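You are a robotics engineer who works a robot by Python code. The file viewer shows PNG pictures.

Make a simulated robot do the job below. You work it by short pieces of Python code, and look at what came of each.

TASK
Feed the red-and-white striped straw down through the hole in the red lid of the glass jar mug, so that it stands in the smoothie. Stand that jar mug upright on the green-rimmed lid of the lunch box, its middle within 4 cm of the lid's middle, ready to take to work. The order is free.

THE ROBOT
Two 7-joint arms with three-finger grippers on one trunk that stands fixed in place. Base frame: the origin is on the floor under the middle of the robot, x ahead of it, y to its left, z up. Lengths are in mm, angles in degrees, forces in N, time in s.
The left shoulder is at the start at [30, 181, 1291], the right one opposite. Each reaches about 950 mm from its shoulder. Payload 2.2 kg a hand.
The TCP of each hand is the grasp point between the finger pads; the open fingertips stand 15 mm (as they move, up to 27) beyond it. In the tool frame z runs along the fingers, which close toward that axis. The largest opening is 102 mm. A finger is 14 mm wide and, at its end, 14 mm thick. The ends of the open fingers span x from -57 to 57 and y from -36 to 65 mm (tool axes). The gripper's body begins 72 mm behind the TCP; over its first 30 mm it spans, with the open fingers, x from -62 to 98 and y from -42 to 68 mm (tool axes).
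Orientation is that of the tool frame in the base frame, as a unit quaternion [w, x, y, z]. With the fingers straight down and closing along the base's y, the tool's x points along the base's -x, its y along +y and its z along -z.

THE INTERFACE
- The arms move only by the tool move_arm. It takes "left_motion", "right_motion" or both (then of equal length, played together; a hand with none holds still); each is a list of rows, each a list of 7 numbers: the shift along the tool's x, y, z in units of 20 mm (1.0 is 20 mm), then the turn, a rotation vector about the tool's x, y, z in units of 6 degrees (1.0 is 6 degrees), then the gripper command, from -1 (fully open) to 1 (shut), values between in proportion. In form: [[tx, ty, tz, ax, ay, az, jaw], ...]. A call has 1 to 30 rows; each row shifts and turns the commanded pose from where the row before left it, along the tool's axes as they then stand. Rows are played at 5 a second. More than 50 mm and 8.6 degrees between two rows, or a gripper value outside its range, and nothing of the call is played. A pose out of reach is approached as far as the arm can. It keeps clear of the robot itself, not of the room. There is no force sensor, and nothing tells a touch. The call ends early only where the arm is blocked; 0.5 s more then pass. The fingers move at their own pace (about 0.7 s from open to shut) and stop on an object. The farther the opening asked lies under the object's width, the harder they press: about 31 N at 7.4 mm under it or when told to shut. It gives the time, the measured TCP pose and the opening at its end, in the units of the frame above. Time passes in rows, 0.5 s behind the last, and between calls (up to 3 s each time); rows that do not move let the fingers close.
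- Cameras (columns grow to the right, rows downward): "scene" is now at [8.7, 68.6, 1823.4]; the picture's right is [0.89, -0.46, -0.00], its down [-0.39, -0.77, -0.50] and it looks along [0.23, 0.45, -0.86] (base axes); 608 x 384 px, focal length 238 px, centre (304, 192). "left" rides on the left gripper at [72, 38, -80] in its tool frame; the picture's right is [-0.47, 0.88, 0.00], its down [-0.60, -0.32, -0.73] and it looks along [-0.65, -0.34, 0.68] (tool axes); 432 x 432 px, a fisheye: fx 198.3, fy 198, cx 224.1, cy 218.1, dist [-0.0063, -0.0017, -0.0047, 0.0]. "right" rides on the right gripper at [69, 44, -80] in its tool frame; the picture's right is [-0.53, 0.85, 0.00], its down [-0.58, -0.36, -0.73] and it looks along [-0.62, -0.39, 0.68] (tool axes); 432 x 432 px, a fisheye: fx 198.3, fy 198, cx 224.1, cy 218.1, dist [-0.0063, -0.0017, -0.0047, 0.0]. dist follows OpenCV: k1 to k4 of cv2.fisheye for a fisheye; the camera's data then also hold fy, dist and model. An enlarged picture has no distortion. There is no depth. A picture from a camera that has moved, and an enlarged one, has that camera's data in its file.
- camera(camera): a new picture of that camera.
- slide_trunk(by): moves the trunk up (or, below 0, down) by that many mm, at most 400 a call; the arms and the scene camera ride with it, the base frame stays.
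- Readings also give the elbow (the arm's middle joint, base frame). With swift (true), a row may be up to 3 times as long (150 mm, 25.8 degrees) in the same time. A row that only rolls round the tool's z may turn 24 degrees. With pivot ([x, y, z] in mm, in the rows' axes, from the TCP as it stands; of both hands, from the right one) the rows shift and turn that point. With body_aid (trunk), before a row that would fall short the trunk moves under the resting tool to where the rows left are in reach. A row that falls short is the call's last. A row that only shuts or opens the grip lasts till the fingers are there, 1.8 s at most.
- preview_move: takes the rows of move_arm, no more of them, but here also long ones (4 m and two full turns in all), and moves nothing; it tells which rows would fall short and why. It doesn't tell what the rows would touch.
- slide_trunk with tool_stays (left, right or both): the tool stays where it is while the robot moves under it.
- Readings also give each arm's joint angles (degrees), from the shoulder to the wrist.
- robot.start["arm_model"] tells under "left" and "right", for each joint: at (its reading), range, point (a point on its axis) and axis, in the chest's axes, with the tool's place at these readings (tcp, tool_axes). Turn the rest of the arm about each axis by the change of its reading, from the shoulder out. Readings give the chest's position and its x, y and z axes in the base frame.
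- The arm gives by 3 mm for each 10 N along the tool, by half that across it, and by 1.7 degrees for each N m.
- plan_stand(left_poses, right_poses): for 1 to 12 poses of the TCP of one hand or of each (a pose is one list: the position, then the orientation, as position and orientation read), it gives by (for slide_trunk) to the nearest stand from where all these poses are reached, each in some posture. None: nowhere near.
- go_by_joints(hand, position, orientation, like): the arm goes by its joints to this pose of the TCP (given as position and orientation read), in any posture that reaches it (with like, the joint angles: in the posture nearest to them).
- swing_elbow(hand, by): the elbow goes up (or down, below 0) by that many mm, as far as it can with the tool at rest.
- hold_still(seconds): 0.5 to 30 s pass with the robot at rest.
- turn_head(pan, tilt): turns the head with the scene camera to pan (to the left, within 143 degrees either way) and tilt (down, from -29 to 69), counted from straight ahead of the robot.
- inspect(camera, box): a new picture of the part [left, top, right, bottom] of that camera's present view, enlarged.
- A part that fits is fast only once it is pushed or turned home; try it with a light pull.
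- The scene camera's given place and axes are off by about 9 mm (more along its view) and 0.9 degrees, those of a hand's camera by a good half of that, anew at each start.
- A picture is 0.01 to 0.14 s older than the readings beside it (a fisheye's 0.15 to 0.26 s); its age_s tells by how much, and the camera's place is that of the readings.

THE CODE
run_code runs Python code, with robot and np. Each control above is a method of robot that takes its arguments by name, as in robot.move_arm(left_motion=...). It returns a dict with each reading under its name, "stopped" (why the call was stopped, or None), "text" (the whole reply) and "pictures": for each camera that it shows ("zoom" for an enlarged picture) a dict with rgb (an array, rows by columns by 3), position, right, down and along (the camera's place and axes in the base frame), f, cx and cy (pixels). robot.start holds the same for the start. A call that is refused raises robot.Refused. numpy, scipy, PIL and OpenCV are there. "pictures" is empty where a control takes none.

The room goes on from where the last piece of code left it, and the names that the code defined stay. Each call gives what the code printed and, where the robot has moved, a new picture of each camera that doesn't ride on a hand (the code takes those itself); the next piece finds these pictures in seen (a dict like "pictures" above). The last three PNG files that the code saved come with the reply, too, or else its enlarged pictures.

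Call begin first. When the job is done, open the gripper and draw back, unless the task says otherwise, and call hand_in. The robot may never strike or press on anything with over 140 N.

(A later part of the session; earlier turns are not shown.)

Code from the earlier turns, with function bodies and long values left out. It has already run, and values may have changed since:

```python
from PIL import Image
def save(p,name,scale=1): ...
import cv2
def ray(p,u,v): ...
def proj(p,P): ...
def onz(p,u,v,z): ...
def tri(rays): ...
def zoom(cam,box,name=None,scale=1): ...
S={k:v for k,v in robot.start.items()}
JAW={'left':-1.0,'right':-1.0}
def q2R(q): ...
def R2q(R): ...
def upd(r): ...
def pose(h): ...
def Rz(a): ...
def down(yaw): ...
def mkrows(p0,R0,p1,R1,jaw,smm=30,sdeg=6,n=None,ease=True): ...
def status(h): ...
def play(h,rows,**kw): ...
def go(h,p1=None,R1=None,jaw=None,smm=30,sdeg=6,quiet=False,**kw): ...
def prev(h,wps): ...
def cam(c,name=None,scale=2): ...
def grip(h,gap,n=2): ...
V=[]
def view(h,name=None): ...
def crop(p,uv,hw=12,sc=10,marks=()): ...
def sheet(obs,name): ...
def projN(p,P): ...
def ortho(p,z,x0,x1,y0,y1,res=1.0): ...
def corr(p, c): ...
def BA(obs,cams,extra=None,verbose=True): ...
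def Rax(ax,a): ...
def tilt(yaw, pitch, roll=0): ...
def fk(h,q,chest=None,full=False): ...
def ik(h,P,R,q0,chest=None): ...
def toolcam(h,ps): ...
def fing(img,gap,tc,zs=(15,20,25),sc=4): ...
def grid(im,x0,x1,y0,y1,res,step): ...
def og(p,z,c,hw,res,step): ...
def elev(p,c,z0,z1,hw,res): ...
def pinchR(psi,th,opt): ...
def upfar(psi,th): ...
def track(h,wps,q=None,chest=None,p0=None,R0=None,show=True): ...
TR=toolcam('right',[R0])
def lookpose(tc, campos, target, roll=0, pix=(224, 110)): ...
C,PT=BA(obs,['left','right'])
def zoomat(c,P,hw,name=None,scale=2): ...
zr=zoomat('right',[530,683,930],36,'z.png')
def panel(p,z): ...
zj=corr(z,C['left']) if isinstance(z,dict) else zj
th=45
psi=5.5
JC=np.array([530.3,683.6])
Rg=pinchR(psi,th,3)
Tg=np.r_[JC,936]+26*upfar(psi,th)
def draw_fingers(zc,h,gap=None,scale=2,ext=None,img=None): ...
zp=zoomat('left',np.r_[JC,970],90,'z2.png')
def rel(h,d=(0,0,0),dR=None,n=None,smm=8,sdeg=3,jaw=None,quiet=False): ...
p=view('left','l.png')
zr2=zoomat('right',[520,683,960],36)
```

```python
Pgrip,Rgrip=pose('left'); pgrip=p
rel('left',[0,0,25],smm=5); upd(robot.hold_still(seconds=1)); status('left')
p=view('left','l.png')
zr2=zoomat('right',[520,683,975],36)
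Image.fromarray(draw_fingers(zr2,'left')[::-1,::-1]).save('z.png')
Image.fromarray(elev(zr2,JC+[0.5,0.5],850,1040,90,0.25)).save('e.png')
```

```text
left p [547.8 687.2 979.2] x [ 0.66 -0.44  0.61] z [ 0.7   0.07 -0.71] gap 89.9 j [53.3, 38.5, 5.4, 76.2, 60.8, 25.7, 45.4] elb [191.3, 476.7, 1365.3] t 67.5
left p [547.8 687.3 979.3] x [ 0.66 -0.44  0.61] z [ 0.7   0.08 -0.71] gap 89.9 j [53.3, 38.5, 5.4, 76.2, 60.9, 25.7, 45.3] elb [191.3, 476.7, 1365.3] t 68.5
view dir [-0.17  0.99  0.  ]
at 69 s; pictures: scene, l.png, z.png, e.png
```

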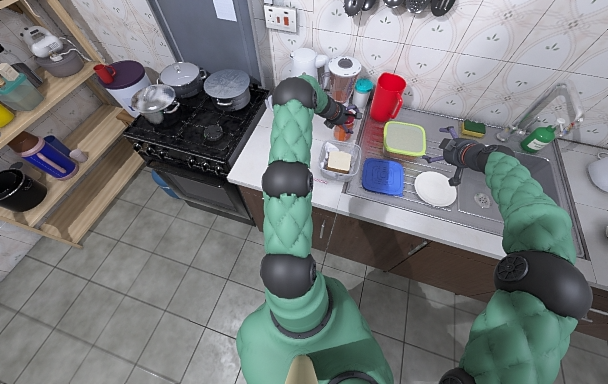

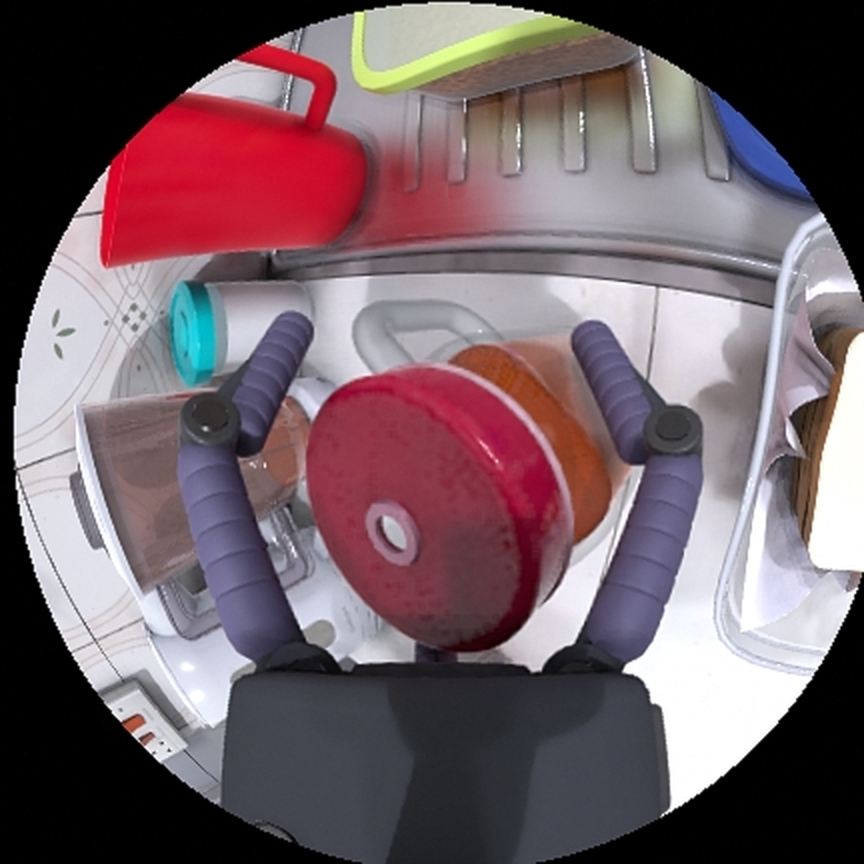

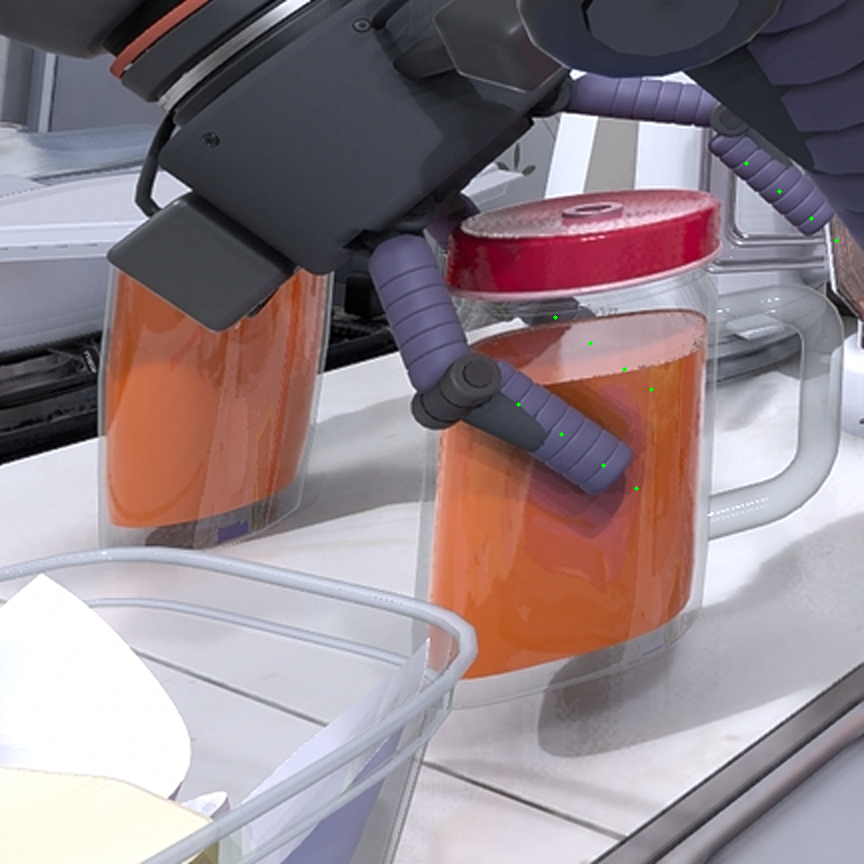

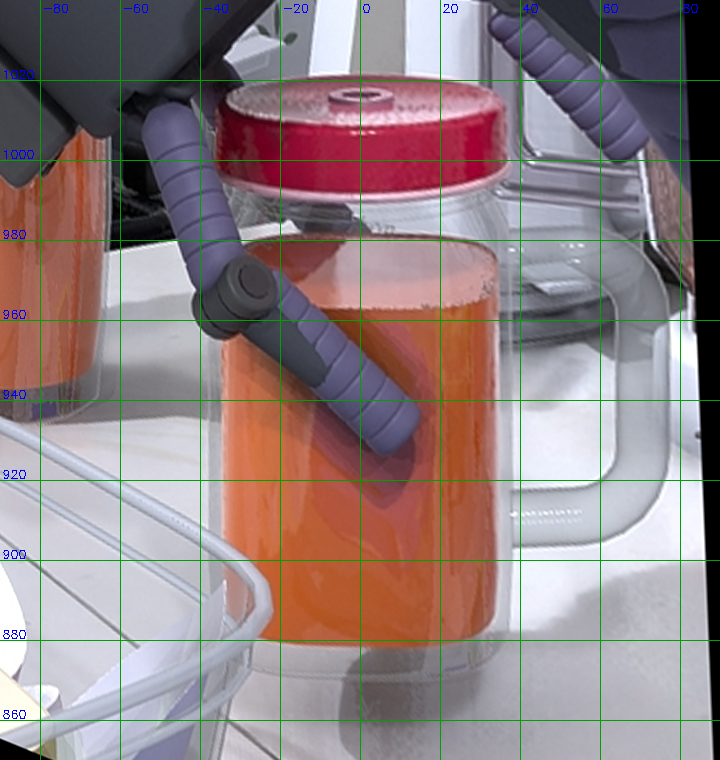

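```python
cl=lambda i: corr(V[i],C[V[i]['hand']])
print('jug top',tri([ray(cl(5),545/2,536/2),ray(cl(6),355/1.5,303/1.5),ray(cl(10),446/2,580/2)]))
print('jug handle top',tri([ray(cl(5),483/2,490/2),ray(cl(6),290/1.5,290/1.5),ray(cl(10),345/2,540/2)]))
# jar base centre in the tool frame
base_t=Rgrip.T@(np.array([531.0,684.5,861.0])-np.array([549.3,686.3,956.0]))
print(base_t)
def jarpose(xyz,dpsi):
    R=Rz(dpsi)@Rg; return np.array(xyz,float)-R@base_t,R
w=[jarpose([531,684,985],0),jarpose([620,570,985],0),jarpose([757,529,965],0),jarpose([757,529,924],0)]
track('left',w); prev('left',w)
for cp in ([620,200,1030],[650,190,1040],[600,220,1020]):
  for roll in (0,30,-30):
    P,R=lookpose(TR,cp,[757,528,980],roll); print(cp,roll,end=' '); track('right',[(P,R)])
```

```text
jug top (array([ 803.44,  746.18, 1041.94]), [2.2159501908888206, 2.2851812819380823, 4.166140388917953])
jug handle top (array([ 785.77,  643.42, 1022.49]), [1.3680496806485334, 1.4789426530947345, 1.2543536606793388])
[-69.07  40.08  54.64]
[ 548.73  685.89 1080.11] [51. 32.  0. 79. 45. 30. 64.] err 0.0 min|j6| 27
[ 637.73  571.89 1080.11] [37. 32.  1. 84. 39. 17. 77.] err 0.0 min|j6| 17
[ 774.73  530.89 1060.11] [ 28.  54.  -6.  60.   8.  22. 113.] err 0.0 min|j6| 17
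[ 774.73  530.89 1019.11] [ 29.  57.  -4.  59.  12.  19. 109.] err 0.0 min|j6| 19
4 every row is in reach
[620, 200, 1030] 0 [ 662.26  298.1  1073.51] [ -25.   47.   55.   27.   71.   28. -138.] err 0.0 min|j6| 28
[620, 200, 1030] 30 [ 688.4   285.92 1065.23] [ -20.   64.   21.   45.   72.   39. -114.] err 0.0 min|j6| 29
[620, 200, 1030] -30 [ 634.98  308.41 1066.4 ] [ -29.   39.   82.    3.   73.   20. -165.] err 0.0 min|j6| 17
[650, 190, 1040] 0 [ 683.72  292.59 1080.51] [ -23.   57.   32.   39.   65.   34. -135.] err 0.0 min|j6| 34
[650, 190, 1040] 30 [ 710.77  282.56 1072.27] [ -19.   76.    8.   38.   59.   47. -102.] err 0.0 min|j6| 33
[650, 190, 1040] -30 [ 655.57  300.24 1073.44] [ -26.   43.   64.   20.   72.   25. -169.] err 0.0 min|j6| 20
[600, 220, 1020] 0 [ 649.06  313.64 1066.12] [ -27.   44.   71.   10.   71.   24. -133.] err 0.0 min|j6| 24
[600, 220, 1020] 30 [ 674.3   299.7  1057.82] [ -22.   58.   33.   43.   83.   34. -122.] err 0.0 min|j6| 26
[600, 220, 1020] -30 [ 622.72  326.14 1058.99] [ -32.   40.   85.    2.   84.   13. -172.] err 3.3 min|j6| 13
at 69 s; pictures: scene
```

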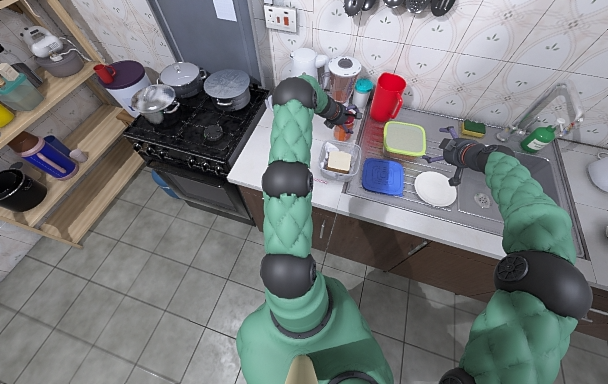

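```python
P,R=lookpose(TR,[645,190,1035],[757,528,980],0); prev('right',[(P,R)])
go('right',P,R,smm=20,sdeg=4)
for P,R in w[:3]: go('left',P,R,smm=14,sdeg=3)
upd(robot.hold_still(seconds=1))
p=view('left','l.png')
LB=np.array([758,529.])
zr2=zoomat('right',[757,529,990],60)
Image.fromarray(draw_fingers(zr2,'left')[::-1,::-1]).save('z.png')
Image.fromarray(elev(zr2,LB,890,1120,110,0.3)).save('e.png')
```

```text
1 every row is in reach
right p [ 678.5  294.  1078.1] x [ 0.4  -0.5  -0.77] z [ 0.29  0.86 -0.41] gap 99.6 j [-23.2, 55.8, 29.5, 45.9, 72.3, 31.9, -143.2] elb [347.9, -83.0, 1326.0] t 70.6
left p [ 551.4  686.2 1079.9] x [ 0.66 -0.44  0.61] z [ 0.7   0.07 -0.71] gap 89.9 j [51.1, 31.9, 0.2, 78.7, 44.7, 30.4, 64.5] elb [174.7, 451.3, 1416.8] t 73.0
left p [ 636.2  573.1 1080.3] x [ 0.66 -0.44  0.61] z [ 0.7   0.07 -0.71] gap 89.9 j [37.1, 30.4, 2.8, 84.4, 39.7, 16.3, 76.0] elb [213.2, 411.9, 1432.5] t 76.2
left p [ 774.8  530.2 1058.2] x [ 0.66 -0.44  0.61] z [ 0.71  0.07 -0.71] gap 89.9 j [27.6, 52.0, -4.4, 61.4, 8.8, 20.7, 112.4] elb [307.7, 390.3, 1351.7] t 79.7
view dir [0.33 0.94 0.  ]
at 81 s; pictures: scene, l.png, z.png, e.png
```

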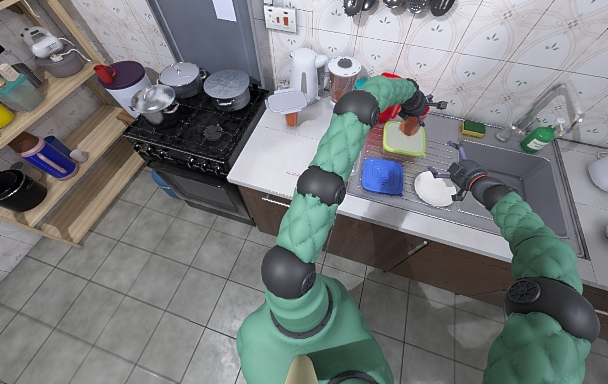

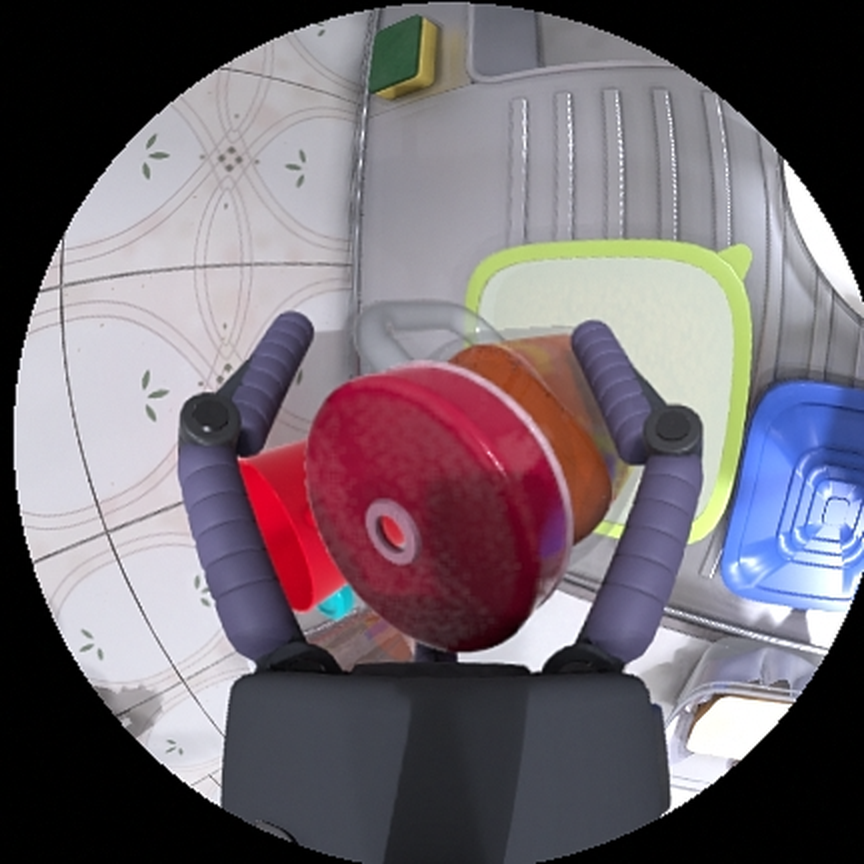

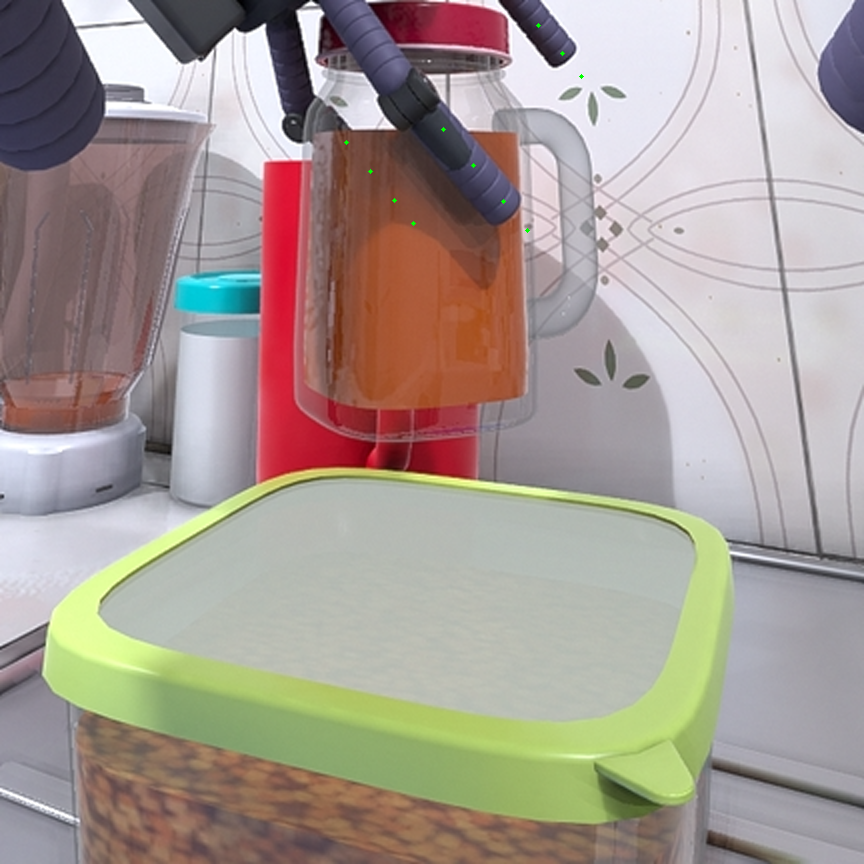

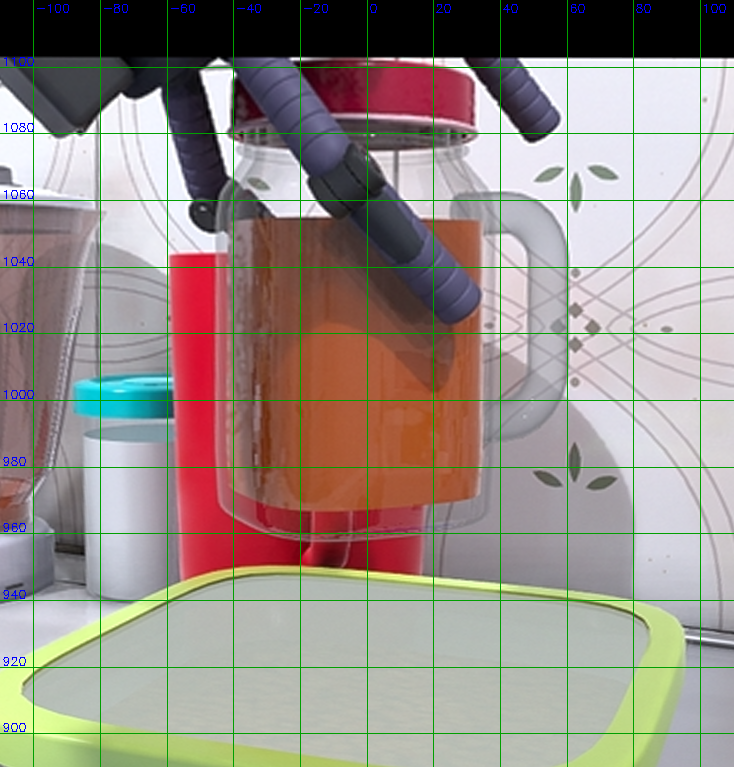

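```python
rel('left',[0,0,-34],smm=6); upd(robot.hold_still(seconds=0.5))
uv=proj(corr(cam('right'),C['right']),[757,529,990]); boxJ=[round(uv[0]-50),round(uv[1]-50),round(uv[0]+50),round(uv[1]+50)]
def lidz():
    z=zoom('right',boxJ); zc=corr(z,C['right']); im=z['rgb'].astype(int)
    # centroid of the crimson lid
    m=(im[...,0]>80)&(im[...,0]<190)&(im[...,1]<45)&(im[...,2]>im[...,1]+12)
    u0,v0=proj(zc,[755,529,1048]); m[:int(v0-35)]=0; m[int(v0+35):]=0; m[:,:int(u0-70)]=0; m[:,int(u0+70):]=0
    ys,xs=np.nonzero(m)
    return zc,xs.mean(),ys.mean(),len(xs)
zc,a,b,n=lidz(); print(a,b,n,'px/mm',proj(zc,[755,529,1048])-proj(zc,[755,529,1049]))
Image.fromarray(draw_fingers(zc,'left')[::-1,::-1]).save('z.png')
for i in range(3):
    rel('left',[0,0,-2]); upd(robot.hold_still(seconds=0.5)); zc,a,b,n=lidz(); print(a,b,n)
Image.fromarray(draw_fingers(zc,'left')[::-1,::-1]).save('z2.png')
```

```text
left p [ 774.6  528.3 1026.5] x [ 0.66 -0.44  0.61] z [ 0.7   0.06 -0.71] gap 89.9 j [28.3, 54.4, -3.3, 60.2, 12.0, 19.0, 109.2] elb [313.5, 391.2, 1332.1] t 82.8
207.0318153462258 384.67373674360573 1603 px/mm [-0.01 -1.82]
left p [ 774.9  530.2 1024.2] x [ 0.66 -0.44  0.61] z [ 0.7   0.06 -0.71] gap 89.9 j [28.5, 54.6, -3.2, 60.0, 12.4, 19.0, 108.7] elb [311.8, 392.0, 1332.0] t 84.0
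207.30132659507265 380.301958307012 1583
left p [ 774.7  531.2 1022.8] x [ 0.66 -0.44  0.61] z [ 0.7   0.06 -0.71] gap 89.9 j [28.5, 54.8, -3.2, 59.8, 12.5, 19.0, 108.6] elb [312.4, 393.6, 1328.1] t 85.3
206.0423375074538 377.90399522957665 1677
left p [ 774.4  529.5 1021.7] x [ 0.66 -0.44  0.61] z [ 0.7   0.06 -0.71] gap 89.9 j [28.5, 54.6, -3.0, 60.2, 12.7, 18.5, 108.3] elb [312.4, 393.6, 1328.1] t 86.4
206.7575221238938 373.5905604719764 1695
at 87 s; pictures: scene, z.png, z2.png
```

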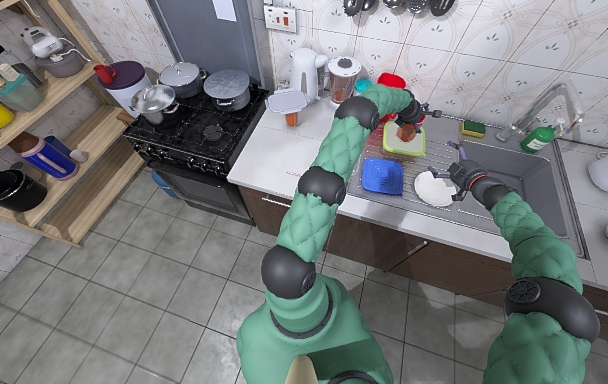

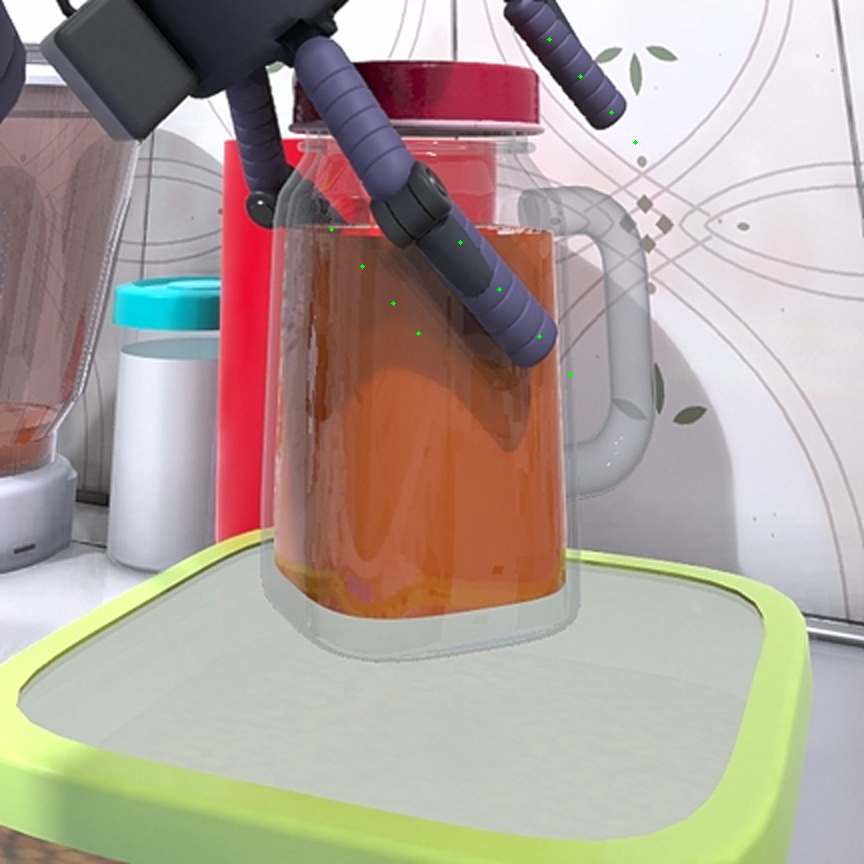

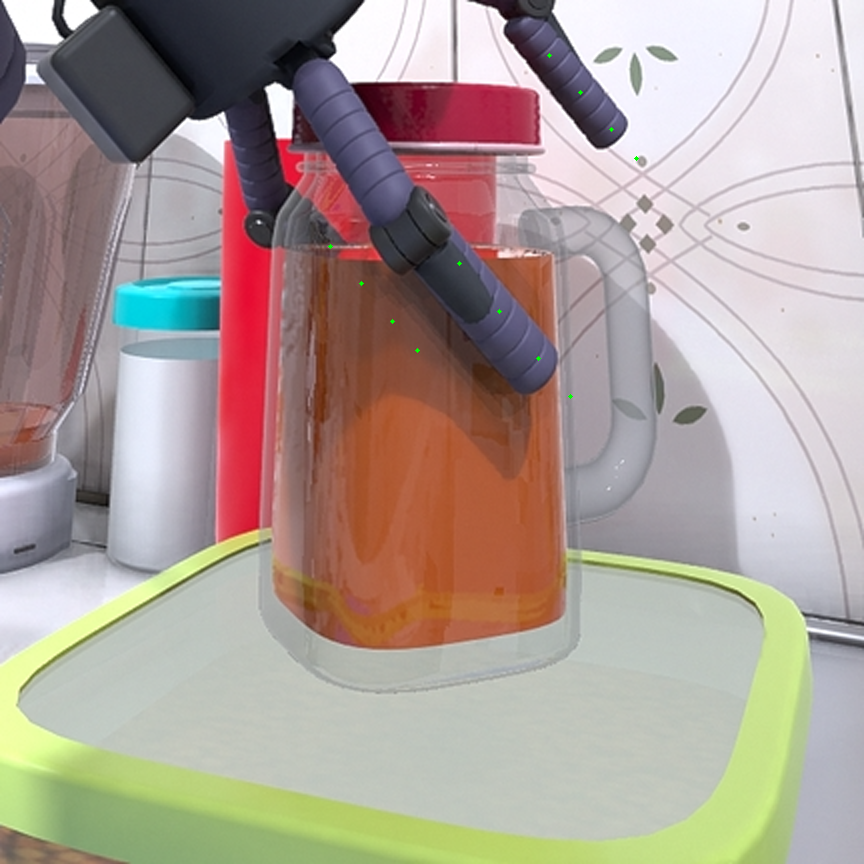

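```python
def shift(z1,z2,box):
    x0,y0,x1,y1=box
    a=cv2.cvtColor(z1['rgb'].astype(np.uint8),cv2.COLOR_RGB2GRAY).astype(np.float32); b=cv2.cvtColor(z2['rgb'].astype(np.uint8),cv2.COLOR_RGB2GRAY).astype(np.float32)
    m=10; t=a[y0:y1,x0:x1]; r=cv2.matchTemplate(b[y0-m:y1+m,x0-m:x1+m],t,cv2.TM_CCOEFF_NORMED)
    j,i=np.unravel_index(r.argmax(),r.shape)
    def sub(l,c,rr): return 0.5*(l-rr)/(l-2*c+rr)
    dx=i-m+(sub(r[j,i-1],r[j,i],r[j,i+1]) if 0<i<2*m else 0); dy=j-m+(sub(r[j-1,i],r[j,i],r[j+1,i]) if 0<j<2*m else 0)
    return np.array([dx,dy])
last=zc
for i in range(5):
    rel('left',[0,0,-2]); upd(robot.hold_still(seconds=0.5)); zc,a,b,n=lidz()
    s=shift(last,zc,(155,350,225,395)); s2=shift(last,zc,(30,20,120,100)); print(a,b,n,'jar',s,'box',s2); last=zc
    if abs(s[1])<1.5: break
Image.fromarray(draw_fingers(zc,'left')[::-1,::-1]).save('z2.png')
```

```text
left p [ 773.3  530.4 1020.1] x [ 0.66 -0.44  0.61] z [ 0.7   0.07 -0.71] gap 89.9 j [28.6, 54.7, -2.9, 60.1, 13.2, 18.4, 107.9] elb [313.6, 392.7, 1330.3] t 87.5
204.88842975206612 370.8211334120425 1694 jar [ 0.74 -2.64] box [0.27 0.39]
left p [ 773.   530.  1019.9] x [ 0.66 -0.44  0.61] z [ 0.7   0.07 -0.71] gap 89.9 j [28.6, 54.7, -2.9, 60.2, 12.8, 18.1, 108.1] elb [313.6, 392.7, 1330.3] t 88.5
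206.97341996455995 370.24453632604843 1693 jar [-0.86 -0.91] box [-0.97 -0.23]
at 89 s; pictures: scene, z2.png
```

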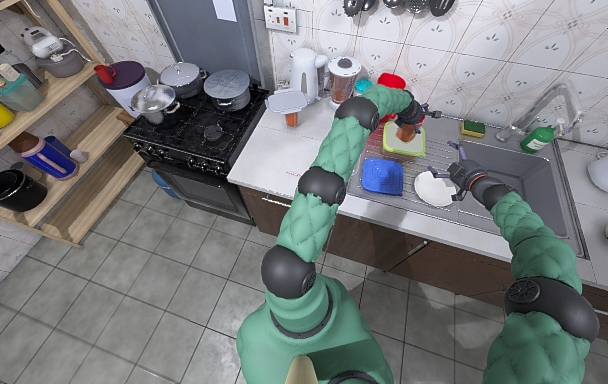

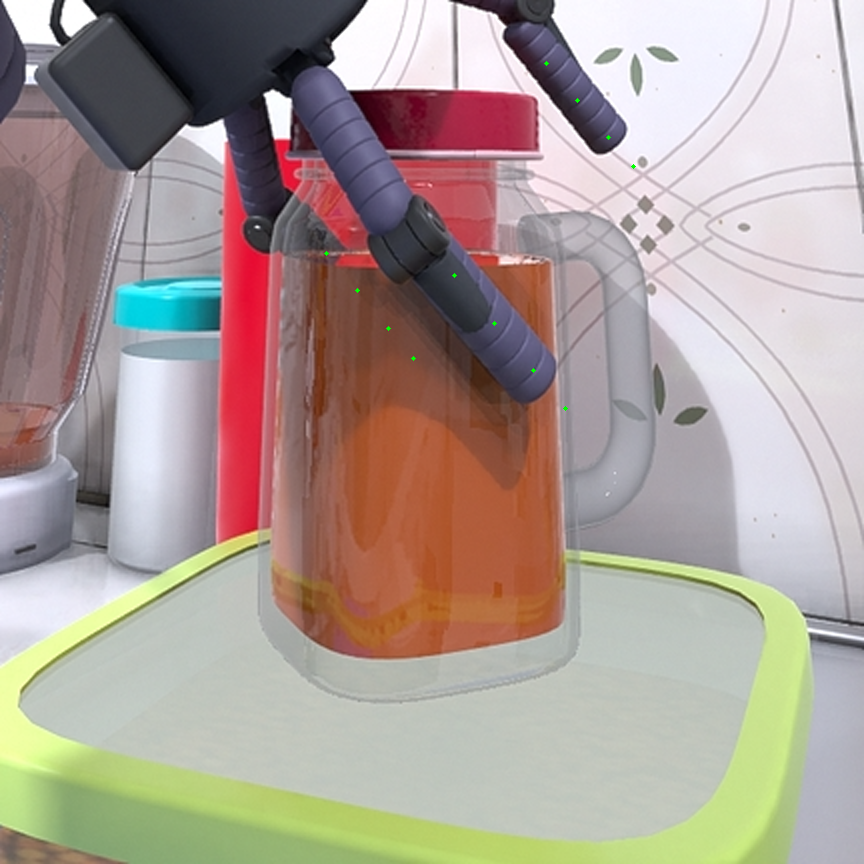

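```python
rel('left',[0,0,-1.5]); upd(robot.hold_still(seconds=0.5)); zc,a,b,n=lidz()
s=shift(last,zc,(155,350,225,395)); s2=shift(last,zc,(30,20,120,100)); print(a,b,n,'jar',s,'box',s2); last=zc
if abs(s[1]-s2[1])<1.2:
    grip('left',90,2); grip('left',102,3); zc,a,b,n=lidz(); print(a,b,n,shift(last,zc,(155,350,225,395)))
Image.fromarray(draw_fingers(zc,'left')[::-1,::-1]).save('z2.png')
p=view('left','l.png')
```

```text
left p [ 773.1  529.9 1019.8] x [ 0.66 -0.44  0.61] z [ 0.7   0.07 -0.71] gap 89.9 j [28.6, 54.8, -2.9, 60.0, 12.3, 18.2, 108.5] elb [315.5, 392.9, 1326.5] t 89.4
204.1673590504451 369.51810089020773 1685 jar [ 0.14 -0.48] box [0.21 0.2 ]
left p [ 776.2  528.7 1020.2] x [ 0.66 -0.44  0.61] z [ 0.7   0.07 -0.71] gap 90.5 j [28.5, 54.9, -2.9, 60.0, 12.1, 18.2, 108.7] elb [311.6, 393.2, 1333.5] t 90.6
left p [ 773.1  530.2 1015.4] x [ 0.66 -0.44  0.61] z [ 0.7   0.07 -0.71] gap 100.0 j [28.7, 55.2, -2.8, 59.8, 12.4, 18.1, 108.3] elb [314.2, 393.9, 1325.6] t 91.8
204.14852037967617 369.4941373534338 1791 [-1.07 -0.62]
at 92 s; pictures: scene, z2.png, l.png
```

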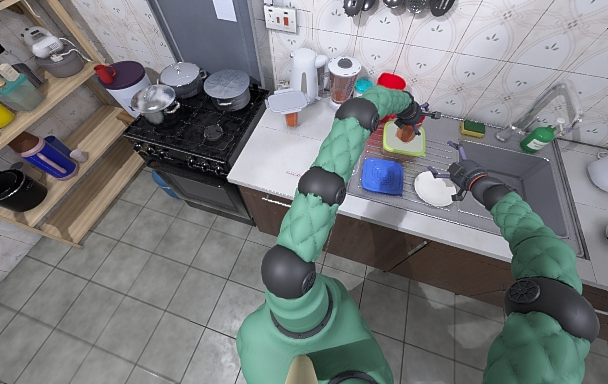

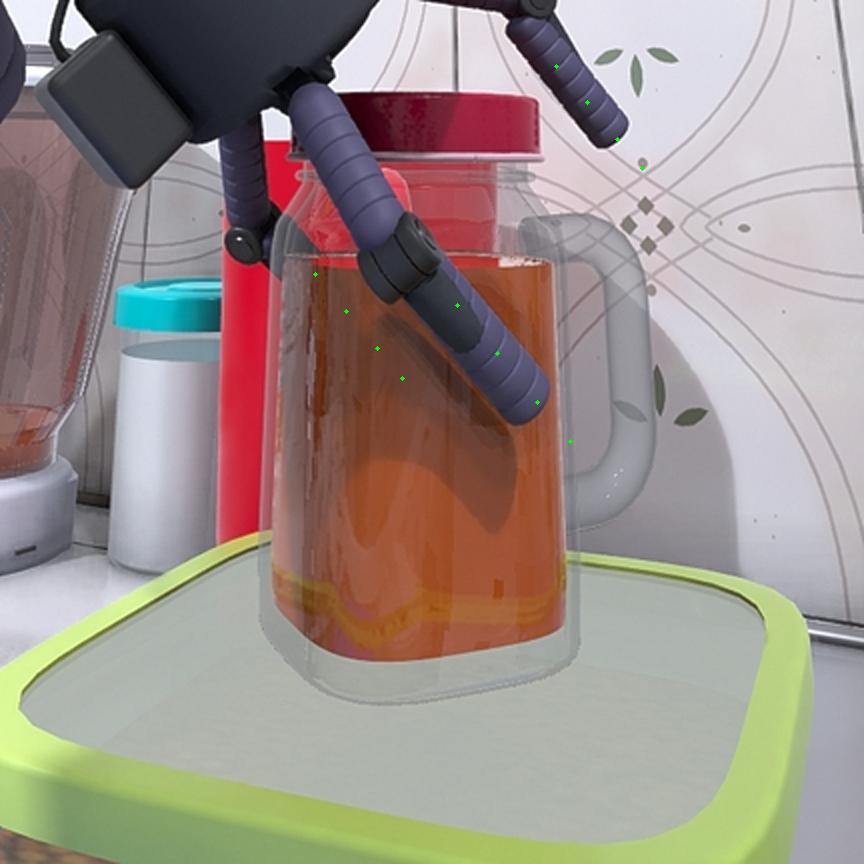

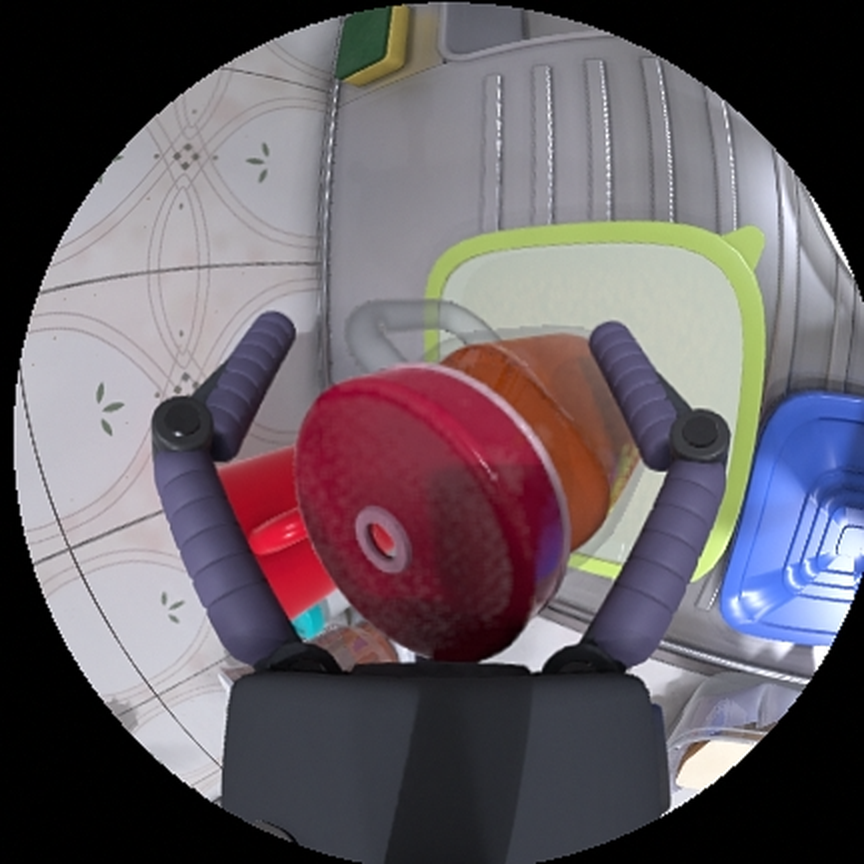

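```python
P,R=pose('left'); print(R[:,2])
rel('left',-70*R[:,2]+[0,0,3],smm=10); upd(robot.hold_still(seconds=0.5))
H1=zoomat('left',[756,529,1054],50,'z.png')
rel('left',-70*R[:,2],smm=20); upd(robot.hold_still(seconds=0.5))
H2=zoomat('left',[756,529,1054],50,'z2.png'); view('left','l.png')
```

```text
[ 0.7   0.07 -0.71]
left p [ 723.9  522.8 1067.4] x [ 0.66 -0.44  0.61] z [ 0.7   0.07 -0.71] gap 100.0 j [29.0, 41.4, 0.0, 73.9, 15.8, 15.0, 104.7] elb [272.0, 396.9, 1395.7] t 94.2
left p [ 675.   516.6 1117.5] x [ 0.66 -0.44  0.61] z [ 0.7   0.07 -0.71] gap 100.0 j [29.4, 29.9, 1.3, 84.5, 17.5, 14.8, 102.7] elb [222.0, 388.6, 1447.5] t 96.5
at 97 s; pictures: scene, z.png, z2.png, l.png
```

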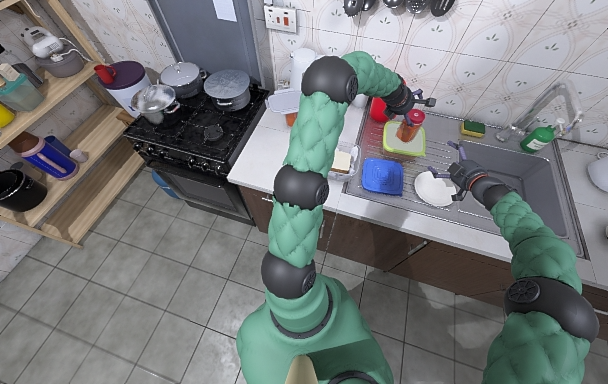

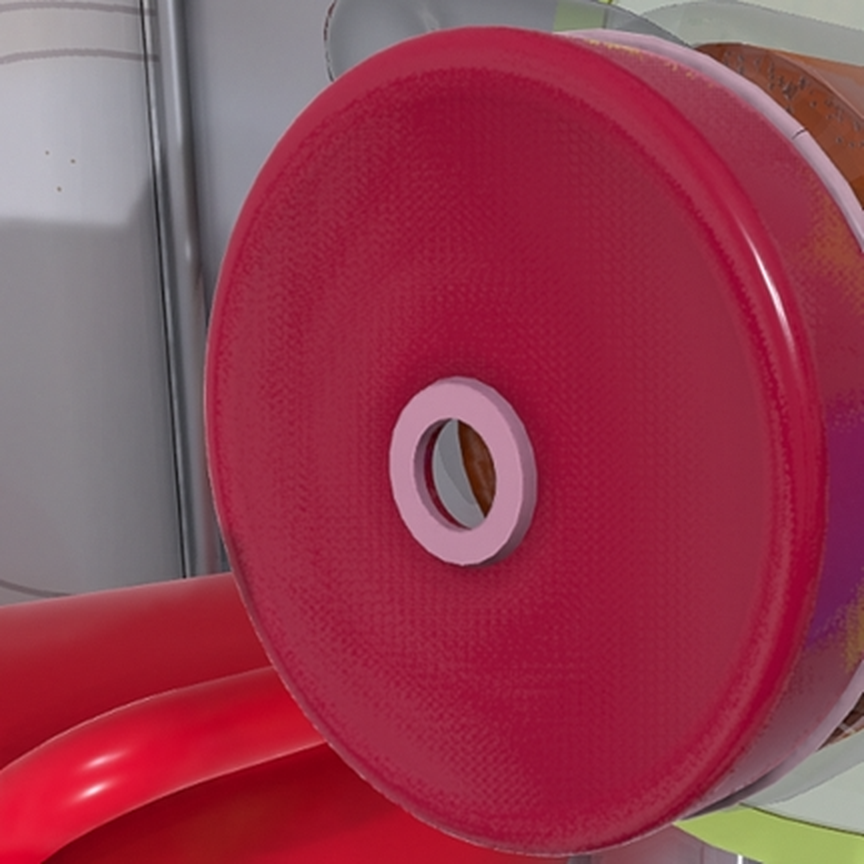

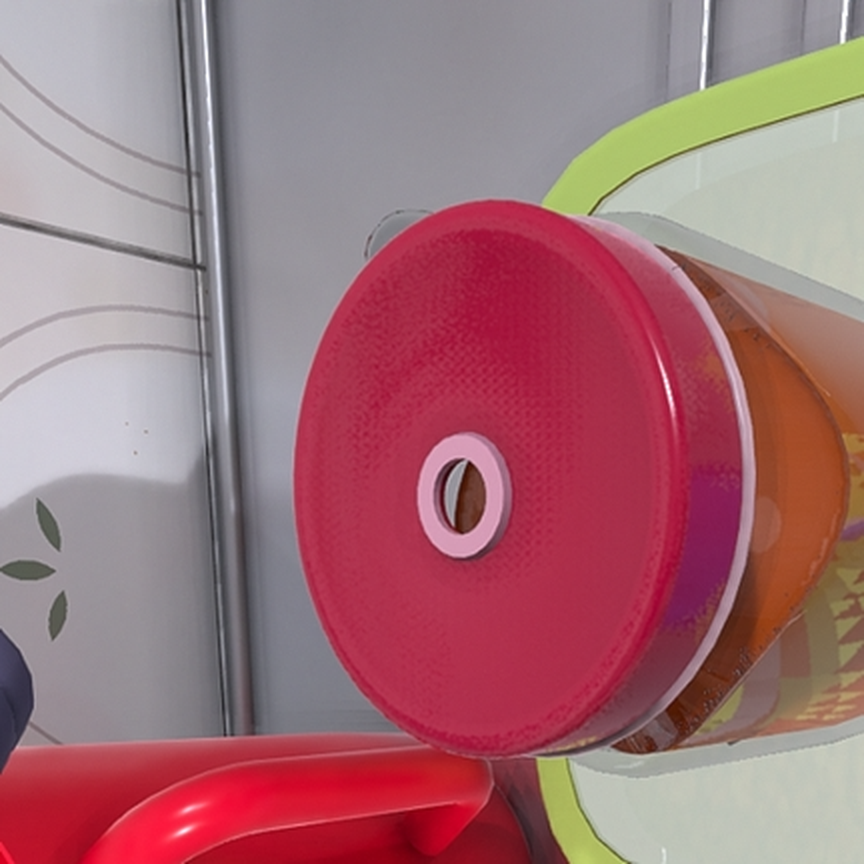

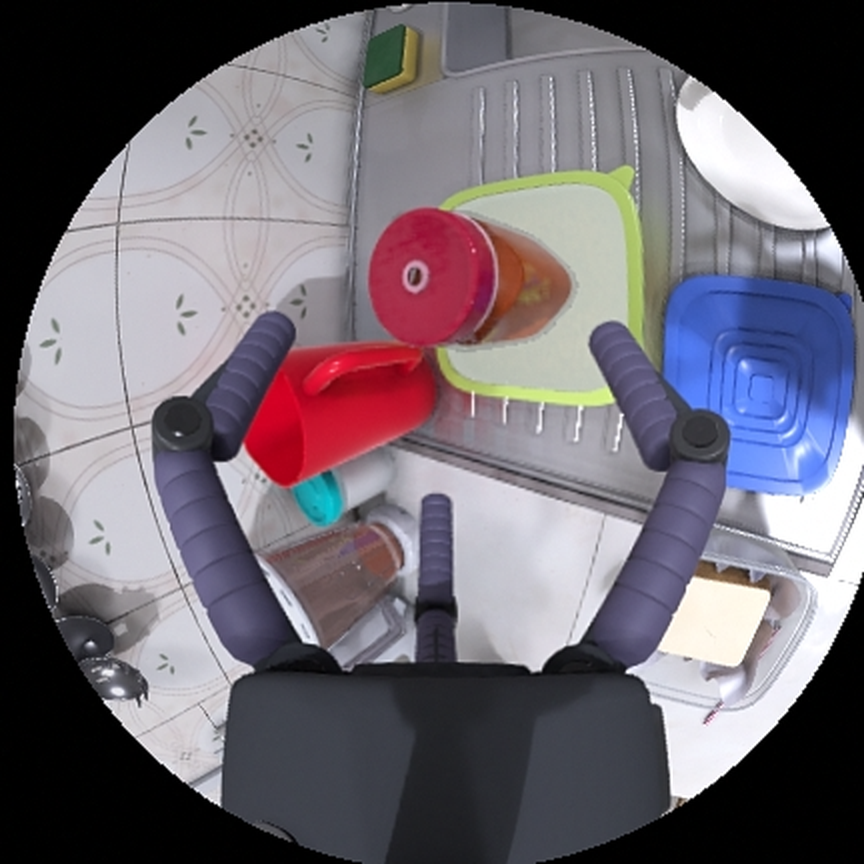

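```python
print(onz(H1,456/2,473/2,1054),onz(H2,461/2,495/2,1054),tri([ray(H1,456/2,473/2),ray(H2,461/2,495/2),ray(zc,(864-416)/2,(864-92)/2)]))
A,B=PT['A'],PT['B']; u=(B-A); u[2]=0; Ls=np.linalg.norm(u); u/=Ls; ang=np.degrees(np.arctan2(u[1],u[0])); print(Ls,ang)
Rp=down(ang-60)
e_single=np.array([np.cos(np.radians(210)),np.sin(np.radians(210)),0]); e_up=Rp.T@u; print(e_up,Rp@e_single)
Gp=B-30*u; Tp=Gp-3.5*(Rp@e_single); Tp[2]=888; print(Tp)
def insR(psi):
    z=np.array([np.cos(np.radians(psi)),np.sin(np.radians(psi)),0]); up=np.array([0,0,1.])
    At=np.stack([e_up,[0,0,1],np.cross(e_up,[0,0,1])],1); Bw=np.stack([up,z,np.cross(up,z)],1)
    return Bw@At.T
HOLE=np.array([756,529,1054.])
for psi in (-10,5,20,45,60):
    Ri=insR(psi); Ti=HOLE-23*Ri[:,2]
    print('psi',psi,'cam dir',Ri@[0.866,0.5,0])
    w=[([500,560,1130],down(100)),(Tp+[0,0,120],Rp),(Tp,Rp),(Tp+[60,0,280],Rp),([600,540,1260],Rax([np.sin(np.radians(psi)),-np.cos(np.radians(psi)),0],20)@down(psi+120)),(Ti+[-60,0,200],Ri),(Ti+[0,0,160],Ri),(Ti+[0,0,40],Ri)]
    track('left',w)
```

```text
[ 755.99  529.1  1054.  ] [ 756.62  528.13 1054.  ] (array([ 754.17,  526.44, 1057.23]), [0.19560869289758162, 0.3279433017955565, 0.49218535752078446])
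185.67673413954216 134.55925438105223
[-0.5   0.87  0.  ] [0.71 0.7  0.  ]
[238.5 614.9 888. ]
psi -10 cam dir [0.17 0.98 0.  ]
[ 500.  560. 1130.] [ 33.  31.  -5.  77. -18.  68.  73.] err 0.0 min|j6| 24
[ 238.5  614.9 1008. ] [ 62.  14.   4. 107. -15.  38.  23.] err 0.0 min|j6| 38
[238.5 614.9 888. ] [ 65.  26.   9. 103. -20.  25.  27.] err 0.0 min|j6| 25
[ 298.5  614.9 1168. ] [ 52.  10.  -5.  97. -14.  63.  27.] err 0.0 min|j6| 30
[ 600.  540. 1260.] [ 27.  34. -11.  61.  -5.  71.  80.] err 0.0 min|j6| 64
[ 673.35  532.99 1254.  ] [ 40.  23.  14.  79. 107.  52. 160.] err 3.2 min|j6| 52
[ 733.35  532.99 1214.  ] [ 37.  35.  12.  68. 108.  50. 161.] err 0.0 min|j6| 50
[ 733.35  532.99 1094.  ] [ 40.  45.  15.  63. 112.  55. 151.] err 0.0 min|j6| 52
psi 5 cam dir [-0.09  1.    0.  ]
[ 500.  560. 1130.] [ 33.  31.  -5.  77. -18.  68.  73.] err 0.0 min|j6| 24
[ 238.5  614.9 1008. ] [ 62.  14.   4. 107. -15.  38.  23.] err 0.0 min|j6| 38
[238.5 614.9 888. ] [ 65.  26.   9. 103. -20.  25.  27.] err 0.0 min|j6| 25
[ 298.5  614.9 1168. ] [ 52.  10.  -5.  97. -14.  63.  27.] err 0.0 min|j6| 30
[ 600.  540. 1260.] [ 26.  31. -10.  65. -11.  66.  98.] err 0.0 min|j6| 64
[ 673.09  527.   1254.  ] [ 35.  22.   6.  95. 135.  45. 136.] err 0.0 min|j6| 45
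[ 733.09  527.   1214.  ] [ 32.  33.   5.  84. 137.  43. 135.] err 0.0 min|j6| 43
[ 733.09  527.   1094.  ] [ 36.  44.   9.  79. 139.  52. 129.] err 0.0 min|j6| 47
psi 20 cam dir [-0.34  0.94  0.  ]
[ 500.  560. 1130.] [ 33.  31.  -5.  77. -18.  68.  73.] err 0.0 min|j6| 24
[ 238.5  614.9 1008. ] [ 62.  14.   4. 107. -15.  38.  23.] err 0.0 min|j6| 38
[238.5 614.9 888. ] [ 65.  26.   9. 103. -20.  25.  27.] err 0.0 min|j6| 25
[ 298.5  614.9 1168. ] [ 52.  10.  -5.  97. -14.  63.  27.] err 0.0 min|j6| 30
[ 600.  540. 1260.] [ 24.  30.  -9.  68. -17.  64. 117.] err 0.0 min|j6| 63
[ 674.39  521.13 1254.  ] [ 28.  -5.  60.  62. 164.  35. 115.] err 0.2 min|j6| 35
[ 734.39  521.13 1214.  ] [ 26.   5.  75.  30. 164.  28. 116.] err 0.1 min|j6| 28
[ 734.39  521.13 1094.  ] [ 30.  19.  75.  26. 162.  38. 117.] err 0.0 min|j6| 31
psi 45 cam dir [-0.71  0.71  0.  ]
[ 500.  560. 1130.] [ 33.  31.  -5.  77. -18.  68.  73.] err 0.0 min|j6| 24
[ 238.5  614.9 1008. ] [ 62.  14.   4. 107. -15.  38.  23.] err 0.0 min|j6| 38
[238.5 614.9 888. ] [ 65.  26.   9. 103. -20.  25.  27.] err 0.0 min|j6| 25
[ 298.5  614.9 1168. ] [ 52.  10.  -5.  97. -14.  63.  27.] err 0.0 min|j6| 30
[ 600.  540. 1260.] [ 20.  31.  -9.  67. -28.  66. 148.] err 0.0 min|j6| 61
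[ 679.74  512.74 1254.  ] [ 28. -14.  95.  22. 164.  22. 117.] err 78.8 min|j6| 13
[ 739.74  512.74 1214.  ] [ 26.   6.  92.   2. 164.  20. 117.] err 80.9 min|j6| 20
[ 739.74  512.74 1094.  ] [ 30.  21.  89.   2. 164.  32. 116.] err 80.4 min|j6| 24
psi 60 cam dir [-0.87  0.5   0.  ]
[ 500.  560. 1130.] [ 33.  31.  -5.  77. -18.  68.  73.] err 0.0 min|j6| 24
[ 238.5  614.9 1008. ] [ 62.  14.   4. 107. -15.  38.  23.] err 0.0 min|j6| 38
[238.5 614.9 888. ] [ 65.  26.   9. 103. -20.  25.  27.] err 0.0 min|j6| 25
[ 298.5  614.9 1168. ] [ 52.  10.  -5.  97. -14.  63.  27.] err 0.0 min|j6| 30
[ 600.  540. 1260.] [ 19.  33.  -9.  65. -33.  70. 165.] err 0.0 min|j6| 60
[ 684.5   509.08 1254.  ] [ 14.  -6.  91.   2. 106. -36. 172.] err 104.7 min|j6| 2
[ 744.5   509.08 1214.  ] [ 13.  19.  68.   2. 105. -39. 172.] err 112.5 min|j6| 39
[ 744.5   509.08 1094.  ] [ 19.  25.  70.   2. 110. -31. 172.] err 136.4 min|j6| 31
at 97 s; pictures: none, as the robot has not moved
```

```python
w=[([520,550,1140],down(110)),([300,600,1080],Rp),(Tp+[0,0,90],Rp)]
prev('left',w+[(Tp,Rp)])
for P,R in w: go('left',P,R,sdeg=7)
grip('left',42,3); upd(robot.hold_still(seconds=0.5))
p=view('left','l.png')
S1=zoomat('left',np.r_[Gp[:2],864],50,'z.png')
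Image.fromarray(np.hstack([og(S1,864.5,Gp,60,0.2,10),og(corr(p,C['left']),864.5,(285,572),120,0.4,20)])).save('o.png')
```

```text
7 every row is in reach
left p [ 523.7  552.7 1136.8] x [ 0.34 -0.94  0.  ] z [ 0. -0. -1.] gap 100.0 j [30.6, 32.4, -5.3, 72.7, -18.0, 70.4, 84.0] elb [219.3, 395.8, 1451.5] t 99.7
left p [ 301.1  596.6 1078.9] x [-0.26 -0.97  0.  ] z [ 0. -0. -1.] gap 100.0 j [52.8, 10.2, 2.6, 102.4, -15.3, 49.5, 30.5] elb [97.2, 388.9, 1506.7] t 102.9
left p [235.2 616.2 978.7] x [-0.27 -0.96 -0.  ] z [-0.  0. -1.] gap 100.0 j [63.2, 14.4, 8.4, 105.3, -15.9, 34.5, 23.0] elb [99.7, 428.0, 1475.6] t 104.9
left p [235.1 616.7 979.1] x [-0.27 -0.96 -0.  ] z [-0.  0. -1.] gap 39.5 j [63.2, 14.5, 8.3, 105.1, -16.0, 34.8, 23.1] elb [101.4, 427.8, 1471.8] t 106.4
at 107 s; pictures: scene, l.png, z.png, o.png
```

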